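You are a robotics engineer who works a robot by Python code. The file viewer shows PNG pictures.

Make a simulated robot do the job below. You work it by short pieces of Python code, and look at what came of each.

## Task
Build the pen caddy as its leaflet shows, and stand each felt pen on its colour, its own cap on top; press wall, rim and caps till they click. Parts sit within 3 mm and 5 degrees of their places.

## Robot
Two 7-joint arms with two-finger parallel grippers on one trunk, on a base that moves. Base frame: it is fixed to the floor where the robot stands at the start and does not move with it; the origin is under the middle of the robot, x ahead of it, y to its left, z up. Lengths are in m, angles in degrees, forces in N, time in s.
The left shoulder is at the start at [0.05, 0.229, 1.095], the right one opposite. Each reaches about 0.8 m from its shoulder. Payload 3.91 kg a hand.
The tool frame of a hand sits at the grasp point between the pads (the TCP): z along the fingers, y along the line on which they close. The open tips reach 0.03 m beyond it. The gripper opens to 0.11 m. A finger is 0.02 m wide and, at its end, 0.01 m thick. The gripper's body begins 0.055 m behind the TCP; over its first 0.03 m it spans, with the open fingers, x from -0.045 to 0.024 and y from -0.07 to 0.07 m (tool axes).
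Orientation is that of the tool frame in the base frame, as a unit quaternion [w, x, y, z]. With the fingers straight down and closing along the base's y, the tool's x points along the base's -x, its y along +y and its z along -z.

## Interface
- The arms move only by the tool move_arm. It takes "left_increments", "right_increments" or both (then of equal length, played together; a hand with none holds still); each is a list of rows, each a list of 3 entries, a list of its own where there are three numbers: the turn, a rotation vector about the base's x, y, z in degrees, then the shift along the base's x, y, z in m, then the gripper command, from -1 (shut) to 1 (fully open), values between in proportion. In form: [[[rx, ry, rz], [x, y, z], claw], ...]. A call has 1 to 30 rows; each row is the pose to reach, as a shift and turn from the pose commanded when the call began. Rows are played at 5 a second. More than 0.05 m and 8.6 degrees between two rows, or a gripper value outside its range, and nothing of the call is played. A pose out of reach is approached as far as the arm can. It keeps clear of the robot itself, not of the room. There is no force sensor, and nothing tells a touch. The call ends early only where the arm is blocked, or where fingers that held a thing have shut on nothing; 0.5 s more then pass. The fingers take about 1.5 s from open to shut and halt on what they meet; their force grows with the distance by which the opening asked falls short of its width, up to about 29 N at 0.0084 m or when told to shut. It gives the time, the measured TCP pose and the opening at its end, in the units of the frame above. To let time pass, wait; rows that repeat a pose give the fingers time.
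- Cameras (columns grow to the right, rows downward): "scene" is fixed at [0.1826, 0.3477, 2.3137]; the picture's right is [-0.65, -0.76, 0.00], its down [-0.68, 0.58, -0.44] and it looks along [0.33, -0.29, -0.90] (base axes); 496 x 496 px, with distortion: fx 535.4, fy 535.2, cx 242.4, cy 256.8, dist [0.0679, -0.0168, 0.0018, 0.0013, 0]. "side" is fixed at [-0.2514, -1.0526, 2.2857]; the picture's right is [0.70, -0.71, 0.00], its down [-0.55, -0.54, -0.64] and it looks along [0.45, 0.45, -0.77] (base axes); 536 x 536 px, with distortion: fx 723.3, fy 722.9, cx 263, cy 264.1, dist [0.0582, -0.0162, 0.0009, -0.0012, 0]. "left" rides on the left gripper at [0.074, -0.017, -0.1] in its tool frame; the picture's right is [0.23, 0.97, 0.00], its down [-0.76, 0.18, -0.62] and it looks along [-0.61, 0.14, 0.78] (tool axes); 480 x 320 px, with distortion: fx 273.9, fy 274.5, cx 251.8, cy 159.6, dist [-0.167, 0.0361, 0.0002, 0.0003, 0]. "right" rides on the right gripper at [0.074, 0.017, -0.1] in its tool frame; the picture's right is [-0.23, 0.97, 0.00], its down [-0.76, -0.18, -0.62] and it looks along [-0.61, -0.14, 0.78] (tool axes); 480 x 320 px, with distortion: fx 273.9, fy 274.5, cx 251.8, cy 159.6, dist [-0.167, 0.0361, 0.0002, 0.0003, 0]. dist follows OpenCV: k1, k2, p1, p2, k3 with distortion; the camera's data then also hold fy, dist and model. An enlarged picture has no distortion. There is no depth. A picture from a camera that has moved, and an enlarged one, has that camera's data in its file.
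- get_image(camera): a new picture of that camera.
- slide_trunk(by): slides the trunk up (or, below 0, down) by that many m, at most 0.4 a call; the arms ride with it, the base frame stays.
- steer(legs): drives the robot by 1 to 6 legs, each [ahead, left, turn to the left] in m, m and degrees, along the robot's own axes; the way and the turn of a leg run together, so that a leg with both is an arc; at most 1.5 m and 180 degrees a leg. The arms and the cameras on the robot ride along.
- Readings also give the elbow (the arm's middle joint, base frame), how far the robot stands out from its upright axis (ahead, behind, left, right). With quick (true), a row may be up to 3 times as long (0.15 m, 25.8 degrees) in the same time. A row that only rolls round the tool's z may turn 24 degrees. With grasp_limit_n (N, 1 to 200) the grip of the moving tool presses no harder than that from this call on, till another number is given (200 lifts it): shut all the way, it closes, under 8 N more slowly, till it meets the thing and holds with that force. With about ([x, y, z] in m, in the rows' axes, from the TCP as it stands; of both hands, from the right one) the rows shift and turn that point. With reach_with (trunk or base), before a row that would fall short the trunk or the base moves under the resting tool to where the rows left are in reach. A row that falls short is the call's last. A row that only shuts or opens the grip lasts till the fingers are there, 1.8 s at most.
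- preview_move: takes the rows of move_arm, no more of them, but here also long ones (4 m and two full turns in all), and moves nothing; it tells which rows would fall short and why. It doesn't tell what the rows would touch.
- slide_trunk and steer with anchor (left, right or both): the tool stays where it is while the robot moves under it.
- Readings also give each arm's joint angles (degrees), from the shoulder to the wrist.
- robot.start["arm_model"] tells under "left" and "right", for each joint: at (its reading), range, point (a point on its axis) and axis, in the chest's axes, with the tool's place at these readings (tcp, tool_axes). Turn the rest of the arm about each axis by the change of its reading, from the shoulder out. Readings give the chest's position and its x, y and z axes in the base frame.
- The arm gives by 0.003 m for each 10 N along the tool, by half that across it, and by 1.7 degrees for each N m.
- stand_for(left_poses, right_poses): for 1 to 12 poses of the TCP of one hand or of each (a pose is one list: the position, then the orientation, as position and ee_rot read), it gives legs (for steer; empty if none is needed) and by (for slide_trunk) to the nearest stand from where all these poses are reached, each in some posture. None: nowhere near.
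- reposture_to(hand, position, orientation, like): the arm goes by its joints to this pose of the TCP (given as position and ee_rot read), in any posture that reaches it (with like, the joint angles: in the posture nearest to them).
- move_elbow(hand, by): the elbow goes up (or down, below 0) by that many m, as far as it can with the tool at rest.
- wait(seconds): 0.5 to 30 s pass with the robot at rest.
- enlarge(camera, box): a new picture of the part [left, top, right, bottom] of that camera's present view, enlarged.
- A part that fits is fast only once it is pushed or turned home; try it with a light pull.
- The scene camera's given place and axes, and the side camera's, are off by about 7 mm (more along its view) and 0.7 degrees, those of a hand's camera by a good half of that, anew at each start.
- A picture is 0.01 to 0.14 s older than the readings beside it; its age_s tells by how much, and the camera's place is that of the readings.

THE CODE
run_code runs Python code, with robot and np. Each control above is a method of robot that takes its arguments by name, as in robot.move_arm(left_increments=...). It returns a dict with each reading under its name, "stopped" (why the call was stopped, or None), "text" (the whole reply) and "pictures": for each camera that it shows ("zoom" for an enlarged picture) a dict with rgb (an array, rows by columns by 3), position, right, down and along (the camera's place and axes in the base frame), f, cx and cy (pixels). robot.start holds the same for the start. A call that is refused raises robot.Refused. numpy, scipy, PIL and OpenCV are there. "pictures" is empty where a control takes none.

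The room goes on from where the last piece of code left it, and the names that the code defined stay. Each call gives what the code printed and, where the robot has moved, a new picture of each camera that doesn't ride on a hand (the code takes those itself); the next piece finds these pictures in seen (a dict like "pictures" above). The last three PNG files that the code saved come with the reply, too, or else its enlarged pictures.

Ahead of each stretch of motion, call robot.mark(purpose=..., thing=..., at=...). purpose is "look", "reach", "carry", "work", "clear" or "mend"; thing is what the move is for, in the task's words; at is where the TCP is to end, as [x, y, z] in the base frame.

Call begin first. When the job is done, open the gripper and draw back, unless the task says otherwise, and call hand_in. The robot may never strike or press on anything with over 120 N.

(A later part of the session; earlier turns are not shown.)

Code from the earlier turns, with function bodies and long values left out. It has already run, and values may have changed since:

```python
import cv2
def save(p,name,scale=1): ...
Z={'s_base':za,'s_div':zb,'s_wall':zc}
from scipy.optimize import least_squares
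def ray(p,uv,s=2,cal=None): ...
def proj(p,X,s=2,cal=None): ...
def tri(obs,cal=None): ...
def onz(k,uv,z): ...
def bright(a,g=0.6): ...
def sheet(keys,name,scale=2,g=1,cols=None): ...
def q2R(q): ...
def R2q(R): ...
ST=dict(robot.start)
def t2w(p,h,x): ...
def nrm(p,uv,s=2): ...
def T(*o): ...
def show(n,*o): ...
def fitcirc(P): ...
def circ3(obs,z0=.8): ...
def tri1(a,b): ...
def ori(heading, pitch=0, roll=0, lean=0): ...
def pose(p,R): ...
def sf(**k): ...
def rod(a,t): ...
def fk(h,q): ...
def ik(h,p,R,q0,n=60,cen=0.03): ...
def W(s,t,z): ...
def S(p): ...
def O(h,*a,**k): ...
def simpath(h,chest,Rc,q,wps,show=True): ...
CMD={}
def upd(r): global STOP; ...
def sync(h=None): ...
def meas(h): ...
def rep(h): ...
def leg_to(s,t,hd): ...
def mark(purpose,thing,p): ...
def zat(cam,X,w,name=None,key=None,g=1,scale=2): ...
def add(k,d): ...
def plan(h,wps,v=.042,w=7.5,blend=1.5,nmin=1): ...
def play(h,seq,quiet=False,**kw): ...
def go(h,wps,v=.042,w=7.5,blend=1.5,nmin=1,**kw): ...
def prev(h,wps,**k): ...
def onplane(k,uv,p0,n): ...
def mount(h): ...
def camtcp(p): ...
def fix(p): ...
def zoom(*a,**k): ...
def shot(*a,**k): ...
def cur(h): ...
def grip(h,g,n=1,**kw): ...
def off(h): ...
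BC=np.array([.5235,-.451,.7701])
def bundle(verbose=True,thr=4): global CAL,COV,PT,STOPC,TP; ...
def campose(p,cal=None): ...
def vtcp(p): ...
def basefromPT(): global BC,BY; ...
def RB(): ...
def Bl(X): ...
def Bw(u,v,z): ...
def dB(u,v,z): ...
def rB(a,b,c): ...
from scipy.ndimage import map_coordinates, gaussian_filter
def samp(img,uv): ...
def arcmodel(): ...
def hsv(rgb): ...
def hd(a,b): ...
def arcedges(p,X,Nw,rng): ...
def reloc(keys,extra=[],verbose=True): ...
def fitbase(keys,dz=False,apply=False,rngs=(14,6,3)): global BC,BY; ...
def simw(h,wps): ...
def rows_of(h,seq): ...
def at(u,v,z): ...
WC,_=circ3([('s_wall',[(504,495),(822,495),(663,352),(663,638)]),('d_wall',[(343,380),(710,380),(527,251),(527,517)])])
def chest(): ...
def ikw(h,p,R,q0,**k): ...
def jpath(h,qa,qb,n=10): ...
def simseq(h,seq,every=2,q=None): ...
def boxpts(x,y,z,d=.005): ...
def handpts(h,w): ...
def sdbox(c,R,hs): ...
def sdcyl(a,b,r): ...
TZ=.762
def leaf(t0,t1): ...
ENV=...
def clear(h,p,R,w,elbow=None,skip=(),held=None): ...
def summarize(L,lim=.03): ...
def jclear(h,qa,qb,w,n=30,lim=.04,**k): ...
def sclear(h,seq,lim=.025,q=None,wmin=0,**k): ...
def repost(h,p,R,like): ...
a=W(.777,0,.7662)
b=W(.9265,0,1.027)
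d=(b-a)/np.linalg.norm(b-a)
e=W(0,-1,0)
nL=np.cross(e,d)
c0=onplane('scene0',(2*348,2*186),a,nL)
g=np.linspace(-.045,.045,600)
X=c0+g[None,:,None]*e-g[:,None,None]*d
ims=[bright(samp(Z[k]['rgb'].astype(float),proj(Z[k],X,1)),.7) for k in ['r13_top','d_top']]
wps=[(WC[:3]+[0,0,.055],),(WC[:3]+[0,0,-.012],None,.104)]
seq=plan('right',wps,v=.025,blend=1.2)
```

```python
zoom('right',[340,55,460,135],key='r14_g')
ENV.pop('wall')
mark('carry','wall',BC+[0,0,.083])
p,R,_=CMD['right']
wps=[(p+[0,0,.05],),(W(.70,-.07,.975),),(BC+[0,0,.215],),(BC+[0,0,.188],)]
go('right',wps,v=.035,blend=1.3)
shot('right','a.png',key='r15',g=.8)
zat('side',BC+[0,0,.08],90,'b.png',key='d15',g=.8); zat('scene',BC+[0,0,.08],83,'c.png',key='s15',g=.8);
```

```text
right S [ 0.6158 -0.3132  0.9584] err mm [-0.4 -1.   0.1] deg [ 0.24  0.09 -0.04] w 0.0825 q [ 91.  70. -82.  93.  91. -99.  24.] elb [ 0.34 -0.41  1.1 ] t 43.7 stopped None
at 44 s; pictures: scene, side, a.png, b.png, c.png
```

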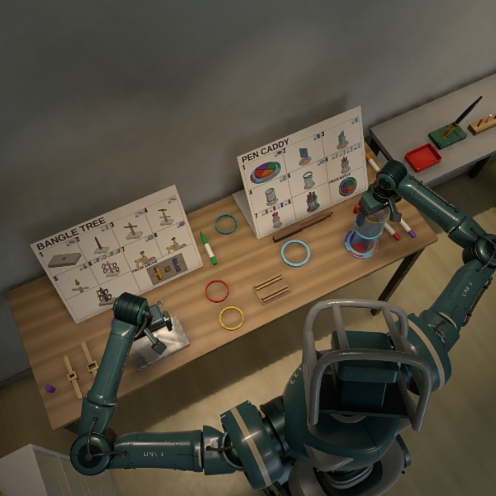

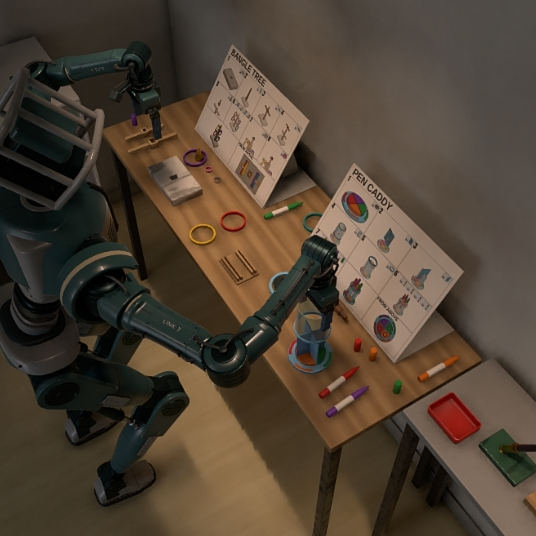

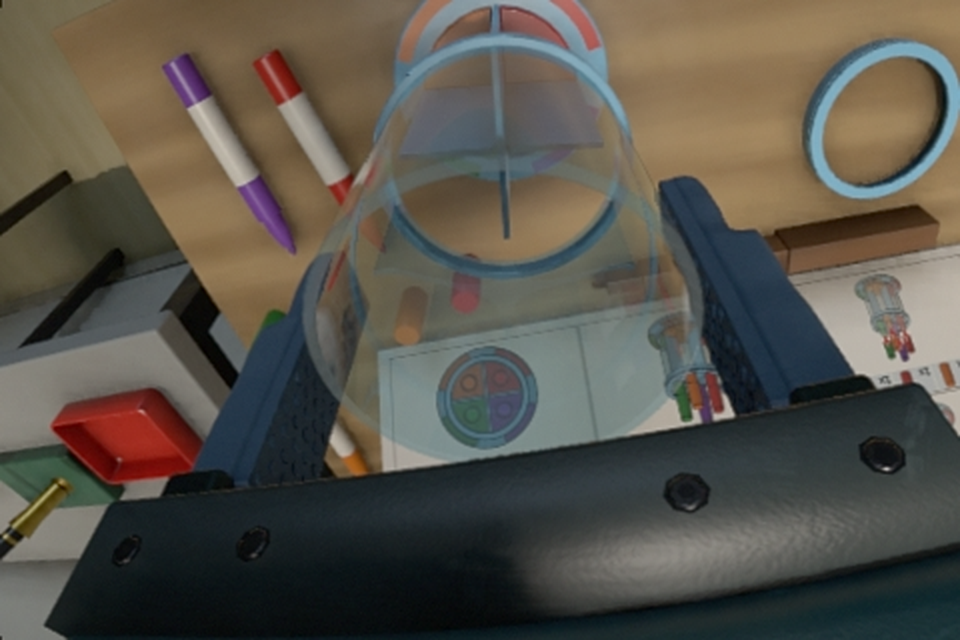

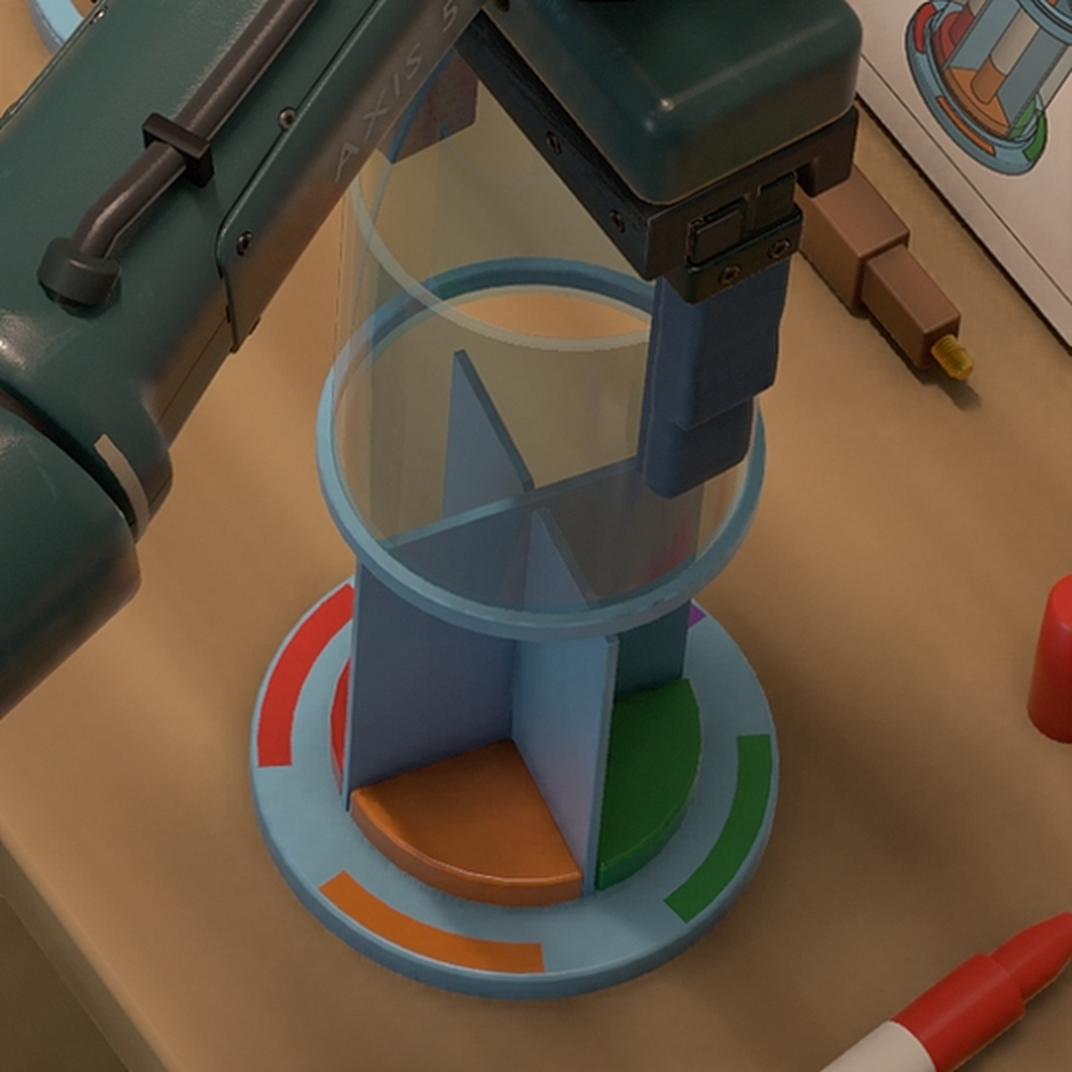

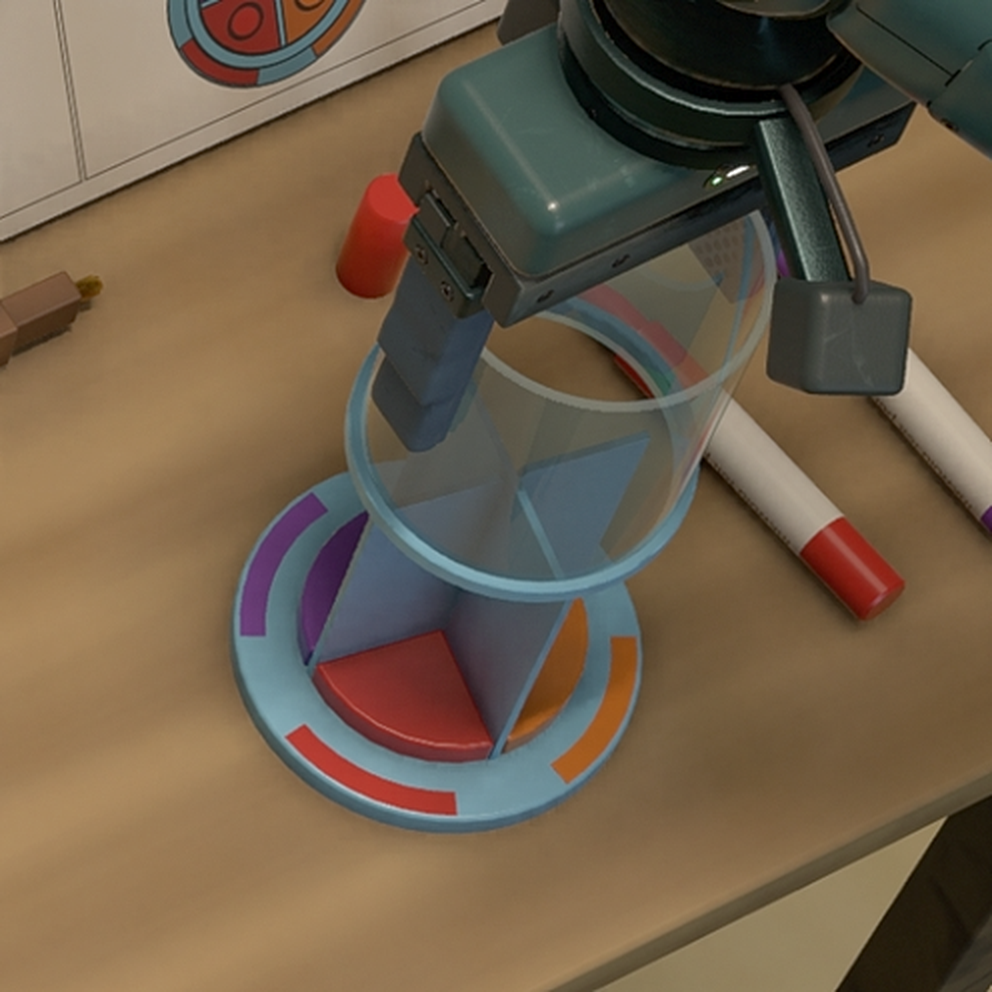

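```python
def findedge(p,X,Tn,rng,thr=1.0):
    if 'sm' not in p: p['sm']=gaussian_filter(p['rgb'].astype(float),(.6,.6,0))
    img=p['sm']; H,Wd=img.shape[:2]
    uv=proj(p,X,1); t=proj(p,X+Tn*1e-4,1)-uv; t/=np.linalg.norm(t,axis=1)[:,None]+1e-12; n=np.c_[-t[:,1],t[:,0]]
    d=np.arange(-rng,rng+.01,.2)
    pr=sum(samp(img,uv[:,None]+d[None,:,None]*n[:,None]+k*t[:,None]) for k in(-1,0,1))/3
    gr=np.linalg.norm(np.gradient(pr,axis=1),axis=2); j=gr.argmax(1); m=uv+d[j][:,None]*n
    good=(gr.max(1)>thr)&(j>1)&(j<len(d)-2)&(m[:,0]>3)&(m[:,0]<Wd-3)&(m[:,1]>3)&(m[:,1]<H-3)
    return np.where(good)[0],m[good],n[good]
def fitedges(keys,model,x0,sd,rngs=(5,3,2,1.5),name=None,g=.8,crop=True):
    ps=[Z[k] for k in keys]; x=np.array(x0,float); x0=x.copy(); sd=np.array(sd,float)
    sc=[2.5 if p['cam'] in('left','right') else 1 for p in ps]
    for rng in rngs:
        E=[findedge(p,*model(x,p),rng*s) for p,s in zip(ps,sc)]
        f=lambda x: np.concatenate([((proj(p,model(x,p)[0][i],1)-m)*n).sum(1)/(.4*s) for p,(i,m,n),s in zip(ps,E,sc)]+[(x-x0)/sd])
        x=least_squares(f,x,loss='soft_l1' if rng>2.5 else 'cauchy').x
    r=np.abs(f(x)[:-len(x)]); print('fit',x.round(2),'n',[len(e[0]) for e in E],'inl',int((r<1.5).sum()))
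    if name:
        ims=[]
        for p in ps:
            im=cv2.resize(bright(p['rgb'],g),None,fx=2,fy=2,interpolation=cv2.INTER_CUBIC); uv=proj(p,model(x,p)[0])
            for u in uv: cv2.circle(im,(int(round(u[0])),int(round(u[1]))),1,(255,255,0),-1)
            c=np.median(uv,0); hh=320; c=np.clip(c,hh,np.array(im.shape[1::-1])-hh).astype(int); ims.append(im[c[1]-hh:c[1]+hh,c[0]-hh:c[0]+hh])
        save(np.concatenate(ims,1),name)
    return x
def ringsil(p,c,r,z0,z1,n=60):
    o=campose(p)[0]; a0=np.arctan2(*(o-c)[1::-1]); a=a0+np.linspace(0,2*np.pi,n,endpoint=False)+.02
    e=np.c_[np.cos(a),np.sin(a),0*a]; z=np.where(np.cos(a-a0)>0,z0,z1)
    return c+r*e+z[:,None]*[0,0,1],np.c_[-e[:,1],e[:,0],0*a]
def circle(c,r,n=60,a0=0,a1=360):
    a=np.radians(np.linspace(a0,a1,n,endpoint=False)); e=np.c_[np.cos(a),np.sin(a),0*a]; return c+r*e,np.c_[-e[:,1],e[:,0],0*a]
def cat(*L): return np.vstack([l[0] for l in L]),np.vstack([l[1] for l in L])
w0=np.array([WC[0],WC[1],TZ])
xw=fitedges(['s_wall','d_wall'],lambda x,p: ringsil(p,w0+x[:3]/1000,x[3]/1000,0,x[4]/1000,90),[0,0,0,44.5,5],[3,3,3,1,2])
flange=lambda x,p: ringsil(p,Bw(*x),xw[3]/1000,0,xw[4]/1000,90)
xf=fitedges(['s15','d15'],flange,[0,0,105.5],[5,5,5],name='a.png')
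for a,b in [((479,291),(717,353)),((592,537),(371,467)),((399,449),(471,267)),((671,374),(626,559))]:
    X,e=tri([('s12',a),('d12',b)]); print(Bl(X),e)
zoom('right',[162,10,357,140],'b.png',key='r15_a',g=.9)
zoom('right',[207,168,297,228],key='r15_top');zoom('right',[50,20,215,130],key='r15_pens');
```

```text
fit [-1.05 -0.49  0.34 42.8   4.83] n [46, 68] inl 85
fit [  0.18  -1.04 106.64] n [58, 51] inl 64
[36.76  0.17 93.94] [0.1, 0.1]
[-38.24   0.35  93.91] [0.3, 0.3]
[-0.37 37.57 93.91] [0.4, 0.4]
[ -0.23 -37.77  93.52] [0.1, 0.1]
at 44 s; pictures: a.png, b.png
```

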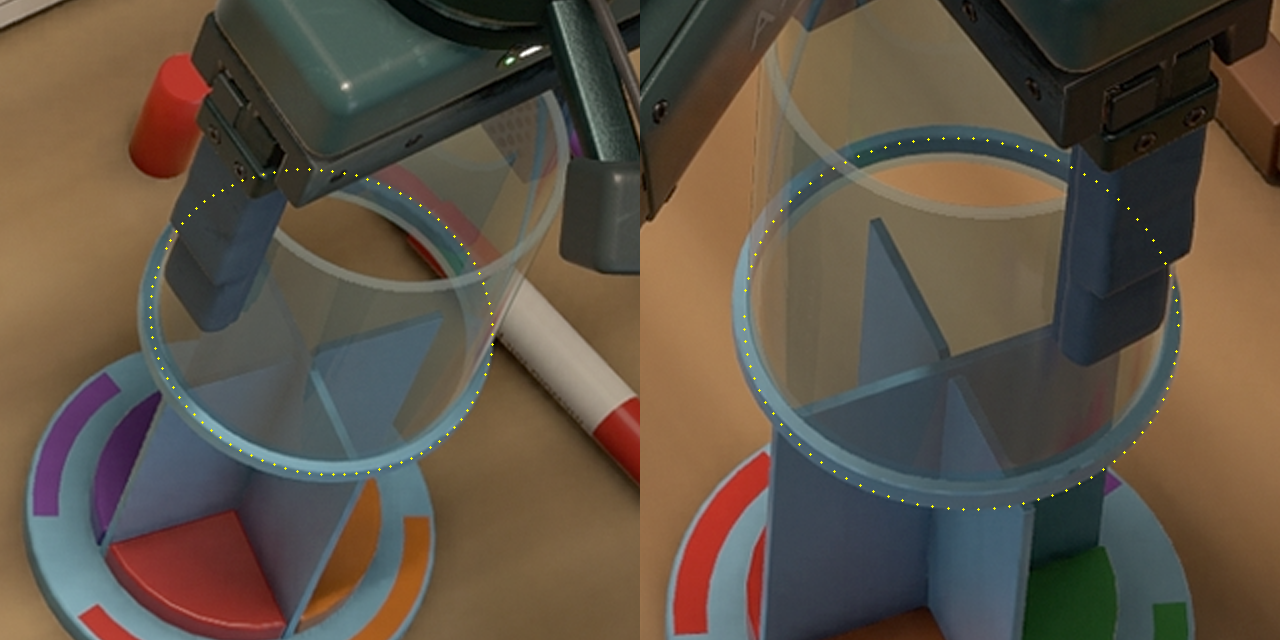

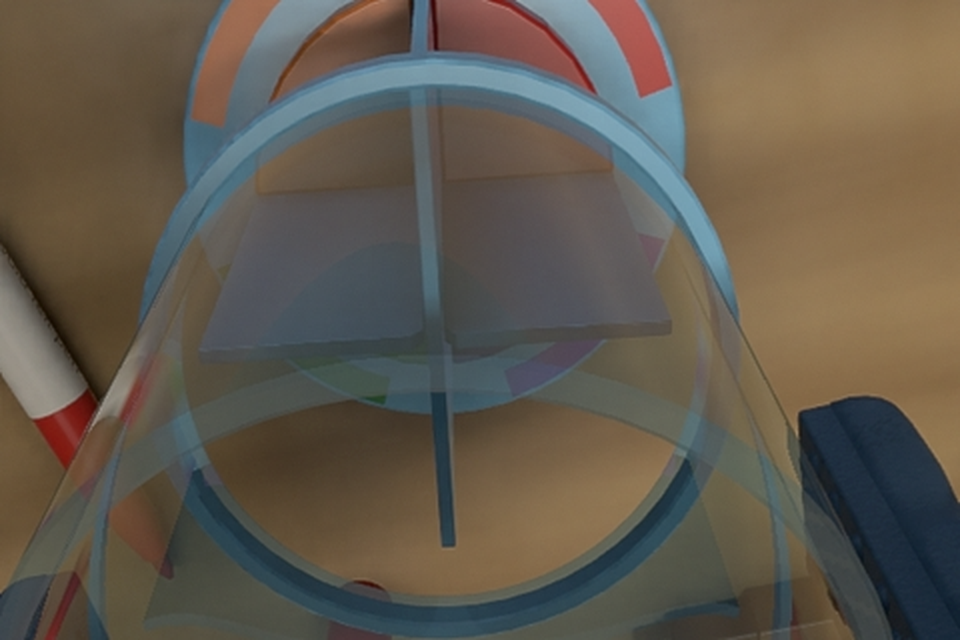

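```python
def fitext(model,ext,x0):
    def f(x):
        r=[]
        for k,d in ext.items():
            uv=proj(Z[k],model(x,Z[k])[0]); v={'l':uv[:,0].min(),'r':uv[:,0].max(),'t':uv[:,1].min(),'b':uv[:,1].max()}
            r+=[v[a]-b for a,b in d.items()]
        return np.array(r)
    s=least_squares(f,x0,diff_step=None); print('ext',s.x.round(2),s.fun.round(1)); return s.x
fl5=lambda x,p: ringsil(p,Bw(*x[:3]),x[3]/1000,0,x[4]/1000,180)
x=fitext(fl5,{'d15':dict(l=318,r=765,t=257,b=641),'s15':dict(l=345,r=698,b=601)},[0,0,106,44.5,5])
flange=lambda x,p: ringsil(p,Bw(*x),.0445,0,.005,90)
xf=fitedges(['s15','d15'],flange,x[:3],[5,5,5],rngs=(2,1.5),name='a.png')
# hand camera: divider tops and ring in one picture
ex=[('r15_a',Bw(36.8,.2,93.9),(449,547)),('r15_a',Bw(.9,37.6,93.9),(671,333)),('r15_a',Bw(.95,-37.7,93.9),(200,362)),('r15_a',Bw(*(53.2*np.array([np.cos(np.radians(107.3)),np.sin(np.radians(107.3))])),0),(672,88)),('r15_a',Bw(*(53.2*np.array([np.cos(np.radians(252.7)),np.sin(np.radians(252.7))])),0),(192,120))]
xt,Rt=reloc(['r15_a'],ex); print('tcp',Bl(xt),[(proj(Z[k],P)-uv).round(1) for k,P,uv in ex])
fitext(lambda x,p: circle(Bw(x[0],x[1],xf[2]+5),.0445,180),{'r15_a':dict(l=139,r=741,t=56)},[0,0])
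fitext(lambda x,p: circle(Bw(x[0],x[1],xf[2]+x[3]*0),x[2]/1000,180),{'r15_a':dict(l=183,r=698,t=107,b=596)},[0,0,39,0])
```

```text
ext [  0.29   0.68 106.    44.03   5.8 ] [ 0.2  0.   0.1 -0.2 -0.1  0.2  0.4]
fit [  0.16   0.72 106.52] n [73, 77] inl 131
reloc n 39 med px 0.23099999999999998 [ 0.25  0.14 -0.12] [ 0.03 -0.01  0.25]
tcp [  0.82   0.74 188.51] [array([-0.4, -2.5]), array([-1.4,  1.2]), array([1.1, 2.1]), array([-1.1, -2.5]), array([-0.3, -0.6])]
ext [0.53 1.  ] [-1.1  1.1  0.3]
ext [ 1.38  1.01 38.67  0.  ] [ 1.9 -1.9 -1.8  2.3]
at 44 s; pictures: a.png
```

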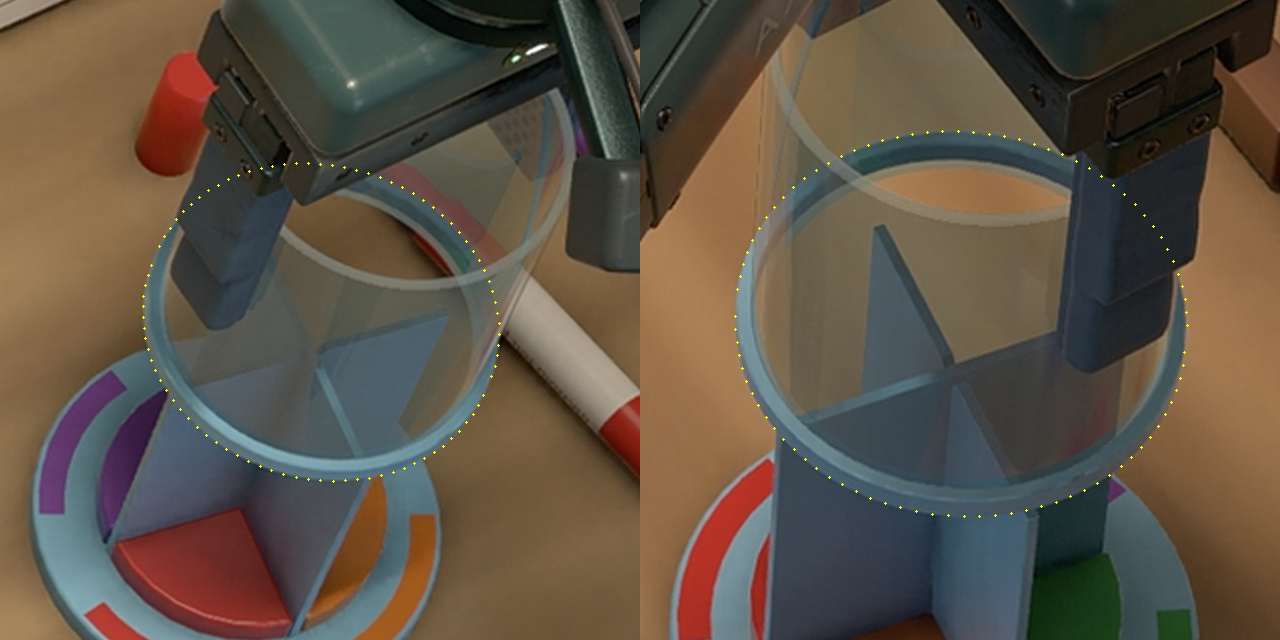

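```python
p,R,_=CMD['right']
def at(u,v,z): return p+dB(u-.35,v-.85,z-106.2)
seq=[(at(-.6,-.05,102),R,0),(at(-.6,-.05,97),R,0),(at(-.6,-.05,92),R,0),(at(-.6,-.05,86),R,0)]+[(at(-.6+.45*u,-.05,86-72*u),R,0) for u in(.14,.32,.52,.72,.9,1)]
play('right',seq)
zoom('right',[162,0,357,130],'c.png',key='r16_a',g=.9)
zat('side',BC+[0,0,.04],90,key='d16',g=.8); zat('scene',BC+[0,0,.04],83,key='s16',g=.8); fitbase(['d16','s16'])
xf=fitedges(['s16','d16'],flange,[0,0,14.5],[5,5,5],rngs=(2.5,2,1.5),name='a.png')
```

```text
right S [ 0.6159 -0.3141  0.865 ] err mm [ 0.3 -1.3 -1.1] deg [ 0.23 -0.03 -0.04] w 0.0825 q [ 80.  70. -85.  94.  87. -86.  23.] elb [ 0.33 -0.41  1.08] t 46.1 stopped None
base shift (u,v,z) mm [-0.09 -0.05  0.  ] yaw -0.02 n [64, 70] med px 0.245
fit [-0.25 -0.3  13.88] n [59, 51] inl 97
at 46 s; pictures: scene, side, c.png, a.png
```

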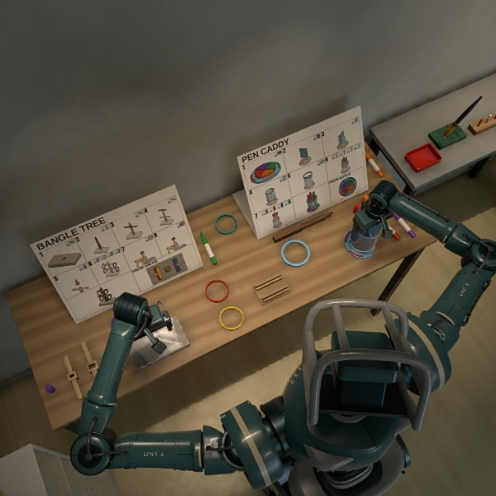

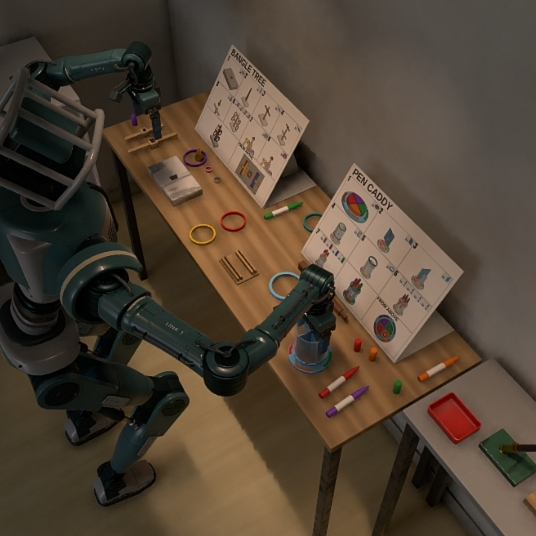

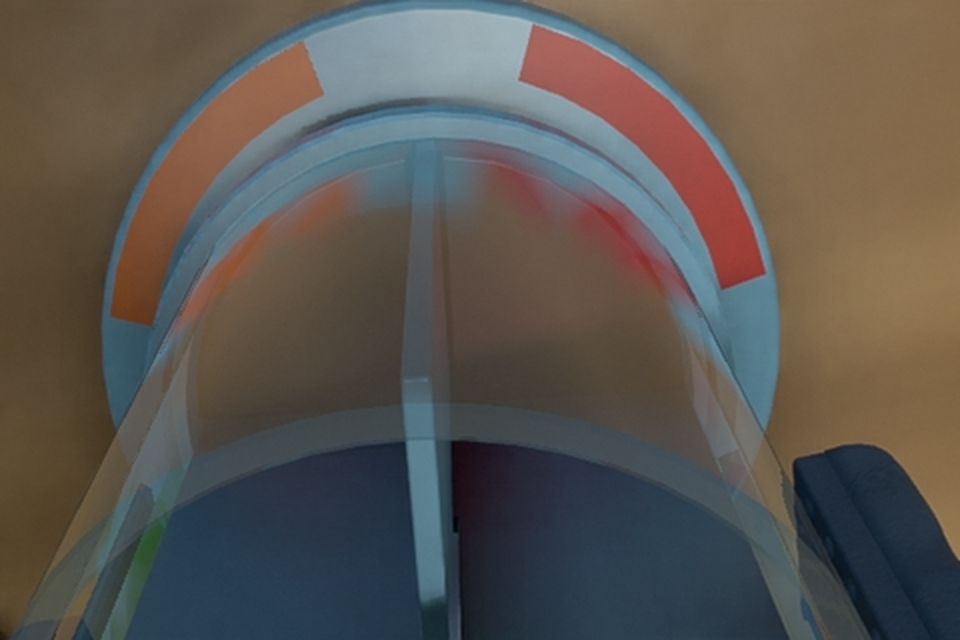

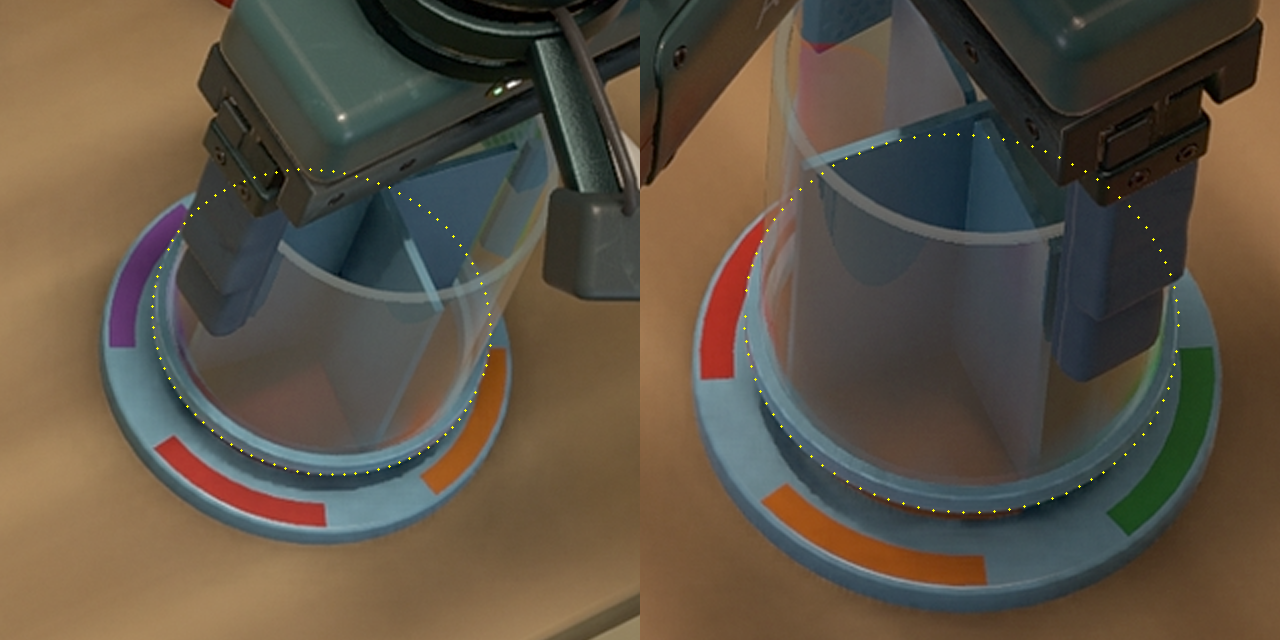

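```python
x16,R16=reloc(['r16_a']); print('tcp',Bl(x16),'cmd',Bl(CMD['right'][0]))
p,R,_=CMD['right']
mark('work','wall',BC+[0,0,.082])
go('right',[(p+dB(.1,.2,-14.5),)],nmin=4)
zoom('right',[162,0,357,130],'c.png',key='r17_a',g=.9)
x17,R17=reloc(['r17_a']); print('tcp',Bl(x17),'cmd',Bl(CMD['right'][0]))
zat('side',BC+[0,0,.04],90,key='d17',g=.8); zat('scene',BC+[0,0,.04],83,key='s17',g=.8); fitbase(['d17','s17'])
xf=fitedges(['s17','d17'],flange,[0,0,Bl(x17)[2]-Bl(x16)[2]+13.9],[1,1,5],rngs=(2.5,2,1.5),name='a.png')
```

```text
reloc n 50 med px 0.238 [ 0.64 -0.22 -0.07] [ 0.06 -0.02  0.21]
tcp [-0.21 -0.22 95.83] cmd [-0.5 -0.9 95.8]
right S [ 0.6161 -0.3125  0.8524] err mm [0.8 0.1 0.8] deg [ 0.11 -0.01 -0.04] w 0.0825 q [ 79.  70. -85.  93.  86. -84.  24.] elb [ 0.33 -0.41  1.07] t 47.2 stopped None
reloc n 50 med px 0.24499999999999997 [-0.07 -0.34 -0.63] [ 0.09 -0.03  0.06]
tcp [-0.11 -0.02 82.79] cmd [-0.4 -0.7 81.3]
base shift (u,v,z) mm [0.16 0.65 0.  ] yaw -0.0 n [63, 68] med px 0.245
fit [0.06 0.48 0.8 ] n [49, 41] inl 71
at 47 s; pictures: scene, side, c.png, a.png
```

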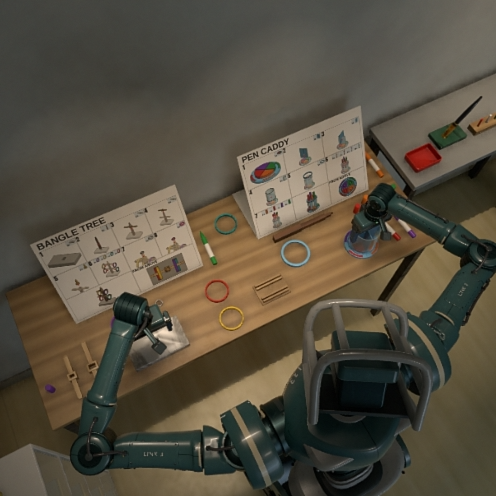

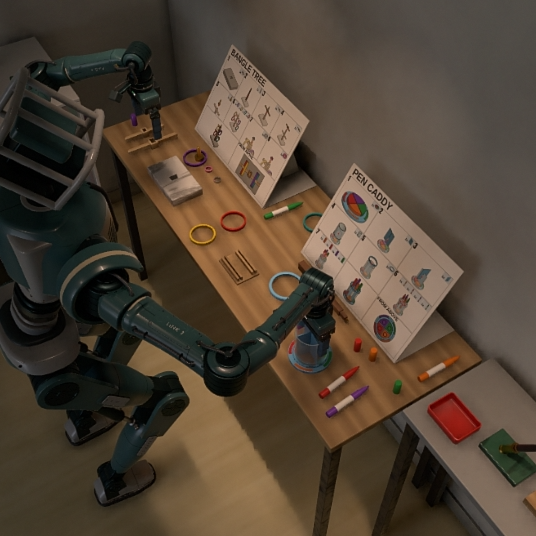

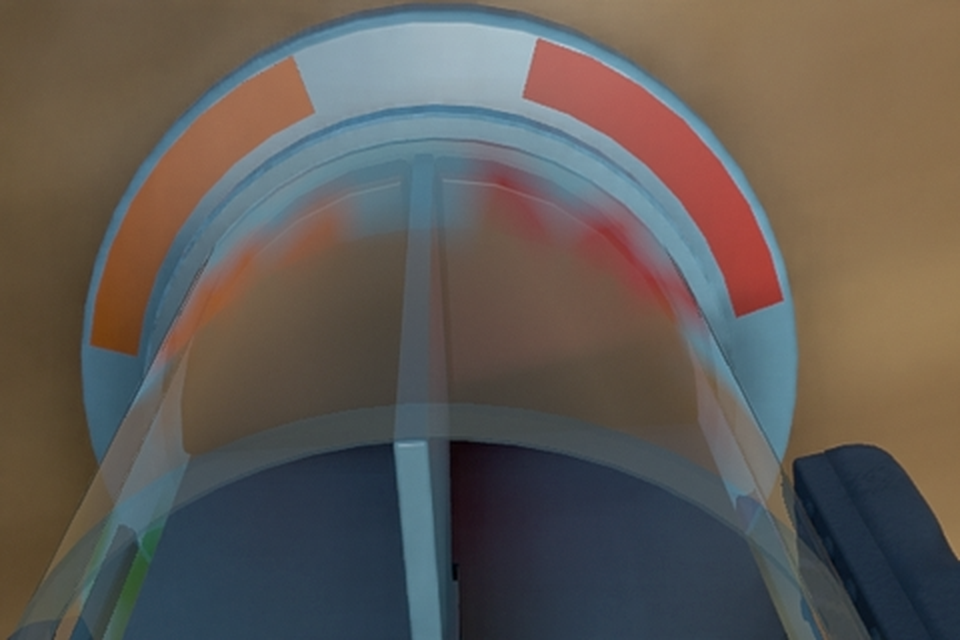

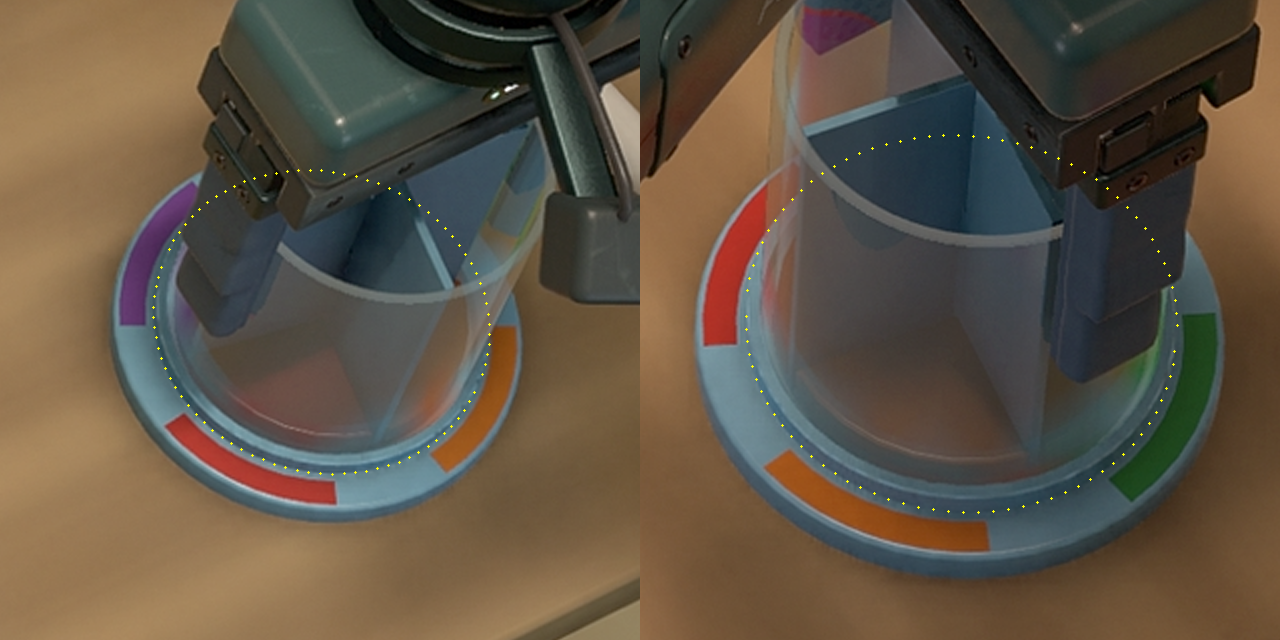

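```python
fitbase(['d17','s17'],apply=True)
p17,R,_=CMD['right']
play('right',[(p17+[0,0,-d],R,0) for d in(.002,.005,.008,.0095)])
zoom('right',[162,0,357,130],'c.png',key='r18_a',g=.9)
x18,R18=reloc(['r18_a']); print('tcp',Bl(x18),'cmd',Bl(CMD['right'][0]))
zat('side',BC+[0,0,.04],90,key='d18',g=.8); zat('scene',BC+[0,0,.04],83,key='s18',g=.8); fitbase(['d18','s18'],dz=True)
xf=fitedges(['s18','d18'],flange,[0,0,0],[1,1,5],rngs=(2.5,2,1.5),name='a.png')
```

```text
base shift (u,v,z) mm [0.16 0.65 0.  ] yaw -0.0 n [63, 68] med px 0.245
right S [ 0.6162 -0.3124  0.8524] err mm [ 0.9  0.2 10.3] deg [ 0.13  0.1  -0.16] w 0.0825 q [ 78.  70. -85.  93.  86. -84.  23.] elb [ 0.33 -0.41  1.07] t 48.2 stopped None
reloc n 50 med px 0.238 [ 0.36 -0.28 -0.66] [0.08 0.   0.07]
tcp [-0.11 -0.   82.76] cmd [-0.56 -1.35 71.8 ]
base shift (u,v,z) mm [-0.04  0.    0.08] yaw -0.01 n [63, 68] med px 0.255
fit [-0.07 -0.16  0.73] n [51, 43] inl 77
at 48 s; pictures: scene, side, c.png, a.png
```

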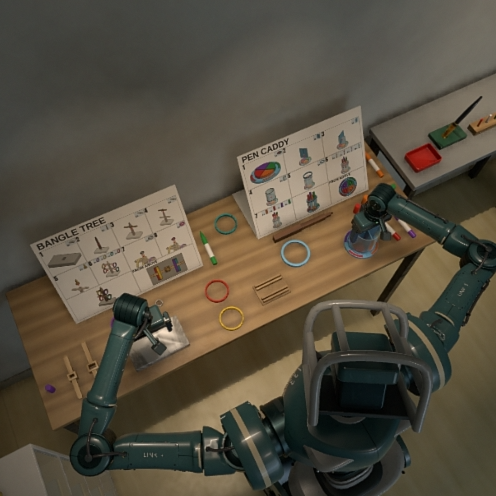

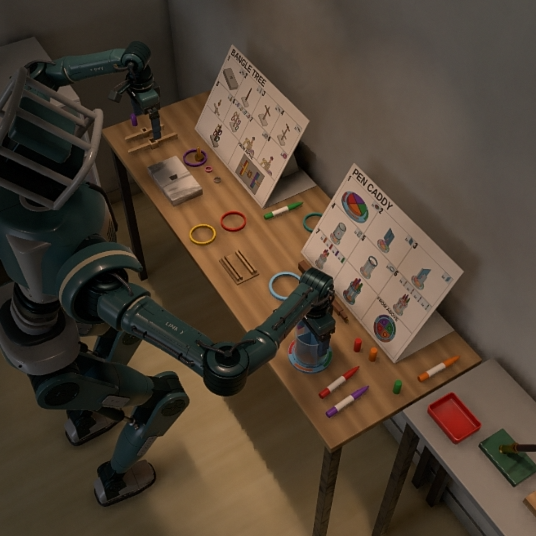

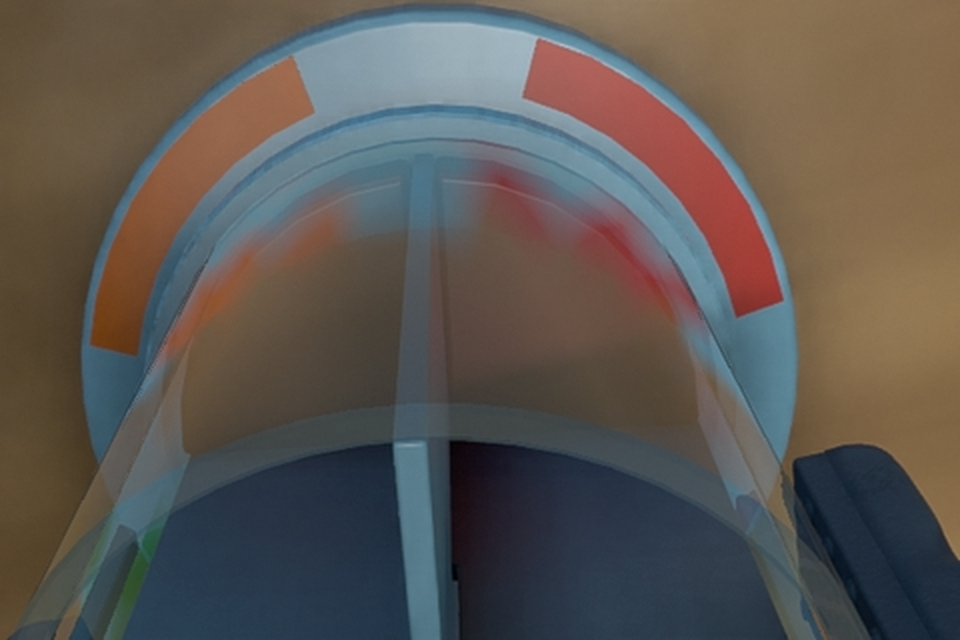

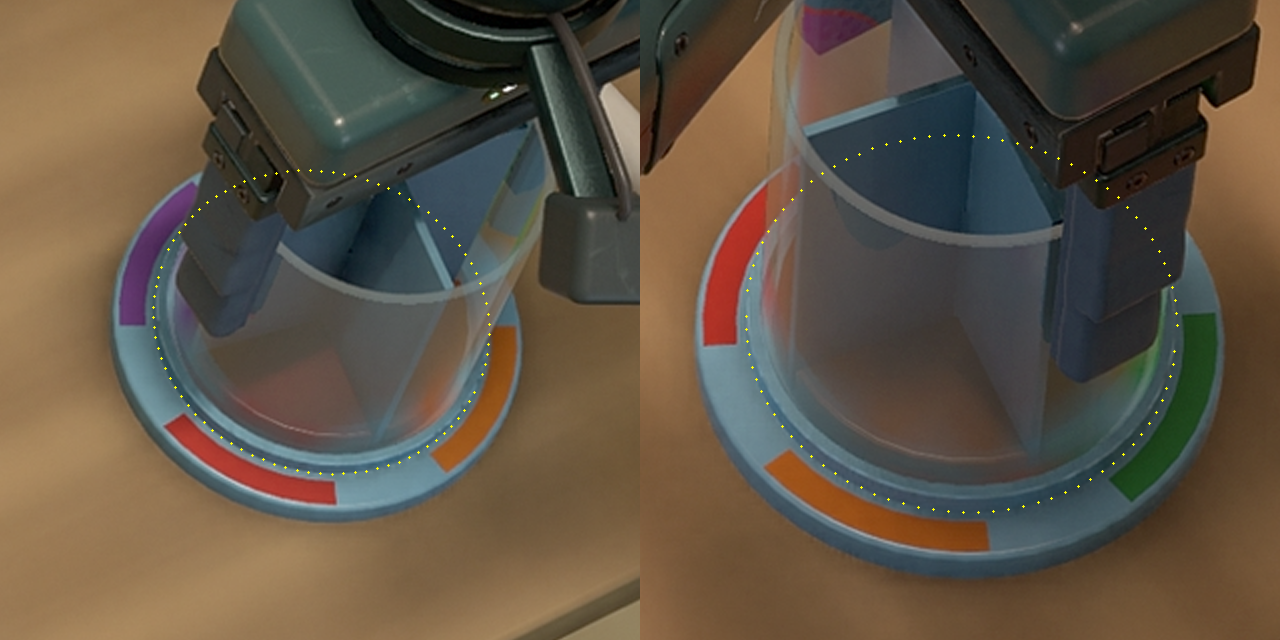

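```python
play('right',[(p17+[0,0,d],R,0) for d in(-.003,.002,.0048)])
zoom('right',[162,0,357,130],key='r19_a',g=.9)
zat('side',BC+[0,0,.04],90,key='d19',g=.8); zat('scene',BC+[0,0,.04],83,key='s19',g=.8); fitbase(['d19','s19'],dz=True)
xf=fitedges(['s19','d19'],flange,[0,0,3.5],[1,1,5],rngs=(2.5,2,1.5),name='a.png')
```

```text
right S [ 0.6153 -0.3128  0.8556] err mm [-0.1 -0.  -0.8] deg [ 0.24  0.09 -0.04] w 0.0825 q [ 79.  70. -85.  93.  86. -85.  23.] elb [ 0.34 -0.41  1.07] t 49.1 stopped None
base shift (u,v,z) mm [-0.35 -0.01  2.83] yaw 0.09 n [63, 68] med px 0.26
fit [-0.26 -0.19  3.41] n [48, 40] inl 75
at 49 s; pictures: scene, side, a.png
```

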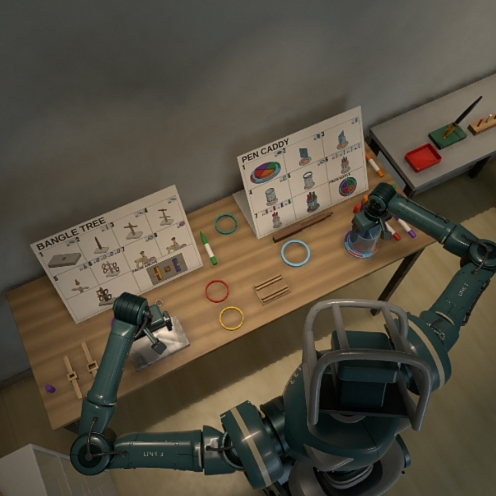

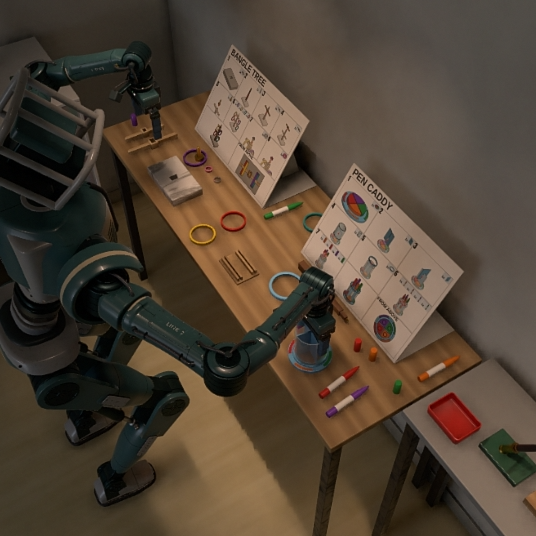

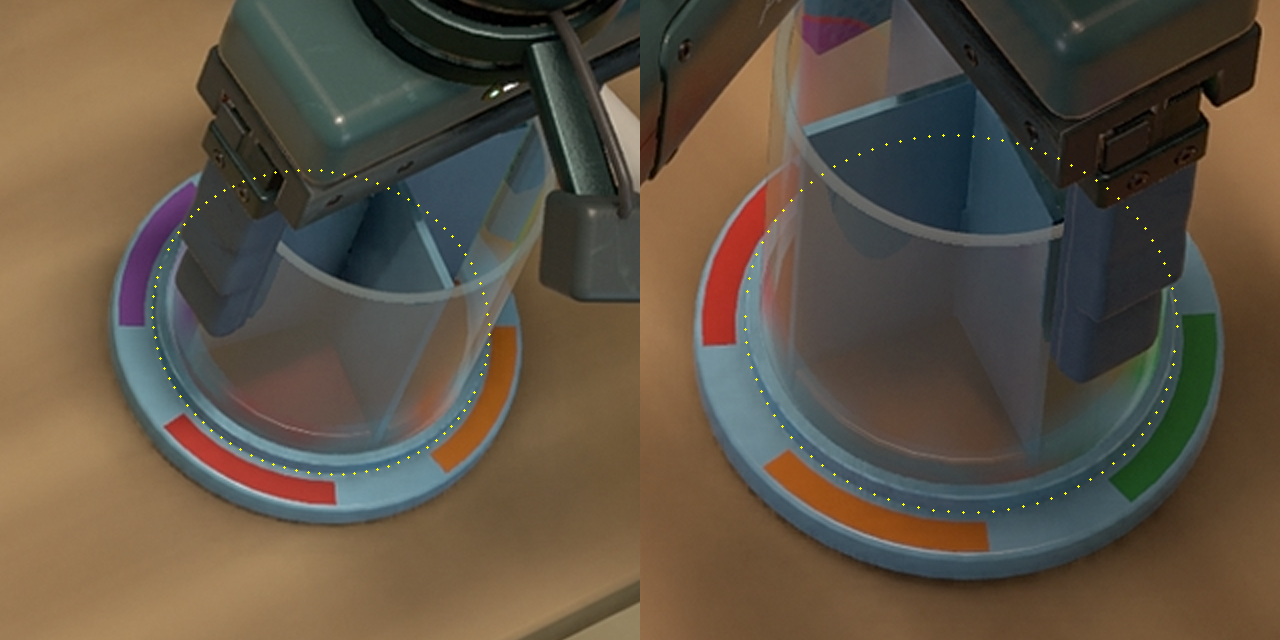

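```python
RC,_=circ3([('s_div',[(565,243),(847,243),(706,116),(706,371)]),('d_div',[(662,700),(973,700),(817,578),(817,824)])]); print(RC,S(RC[:3]))
tg=np.array([RC[0],RC[1],.7927])+W(-.0003,-.0005,0)
mark('clear','wall',p17+[0,0,.06])
play('right',[(p17+[0,0,.003],R,0),(p17+[0,0,.0012],R,0),(p17+[0,0,.0012],R,.11)])
mark('reach','rim',tg)
wps=[(p17+[0,0,.072],),(W(.665,-.15,.91),),(tg+[0,0,.05],),(tg+[0,0,.014],)]
seq=plan('right',wps,v=.035,blend=1.2); sclear('right',seq); play('right',seq)
shot('right','a.png',key='r20',g=.8)
zat('side',BC+[0,0,.05],90,'b.png',key='d20',g=.8); zat('scene',BC+[0,0,.05],83,key='s20',g=.8); fitbase(['d20','s20'],apply=True)
zat('scene',RC[:3]+[0,0,.02],83,'c.png',key='s20r',g=.8);
```

```text
[ 0.6342 -0.2643  0.7735  0.0386] [ 0.679  -0.1048  0.7735]
right S [ 0.6159 -0.3126  0.8537] err mm [ 0.6 -0.   0.9] deg [ 0.24  0.09 -0.04] w 0.1096 q [ 78.  70. -85.  93.  86. -85.  23.] elb [ 0.34 -0.41  1.07] t 50.2 stopped None
end q [ 79.  39. -91.  84.  82. -81.  46.] worst ik 0.0
   ('finger', 'table') 16.7 mm at 11/11
   ('finger', 'caddy') 16.6 mm at 0/11
right S [ 0.6784 -0.1049  0.8067] err mm [-0.2  0.4  0. ] deg [ 0.24  0.09 -0.04] w 0.1096 q [ 77.  38. -89.  84.  81. -82.  46.] elb [ 0.46 -0.31  1.04] t 53.0 stopped None
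base shift (u,v,z) mm [ 0.02 -0.16  0.  ] yaw -0.05 n [66, 53] med px 0.295
at 53 s; pictures: scene, side, a.png, b.png, c.png
```

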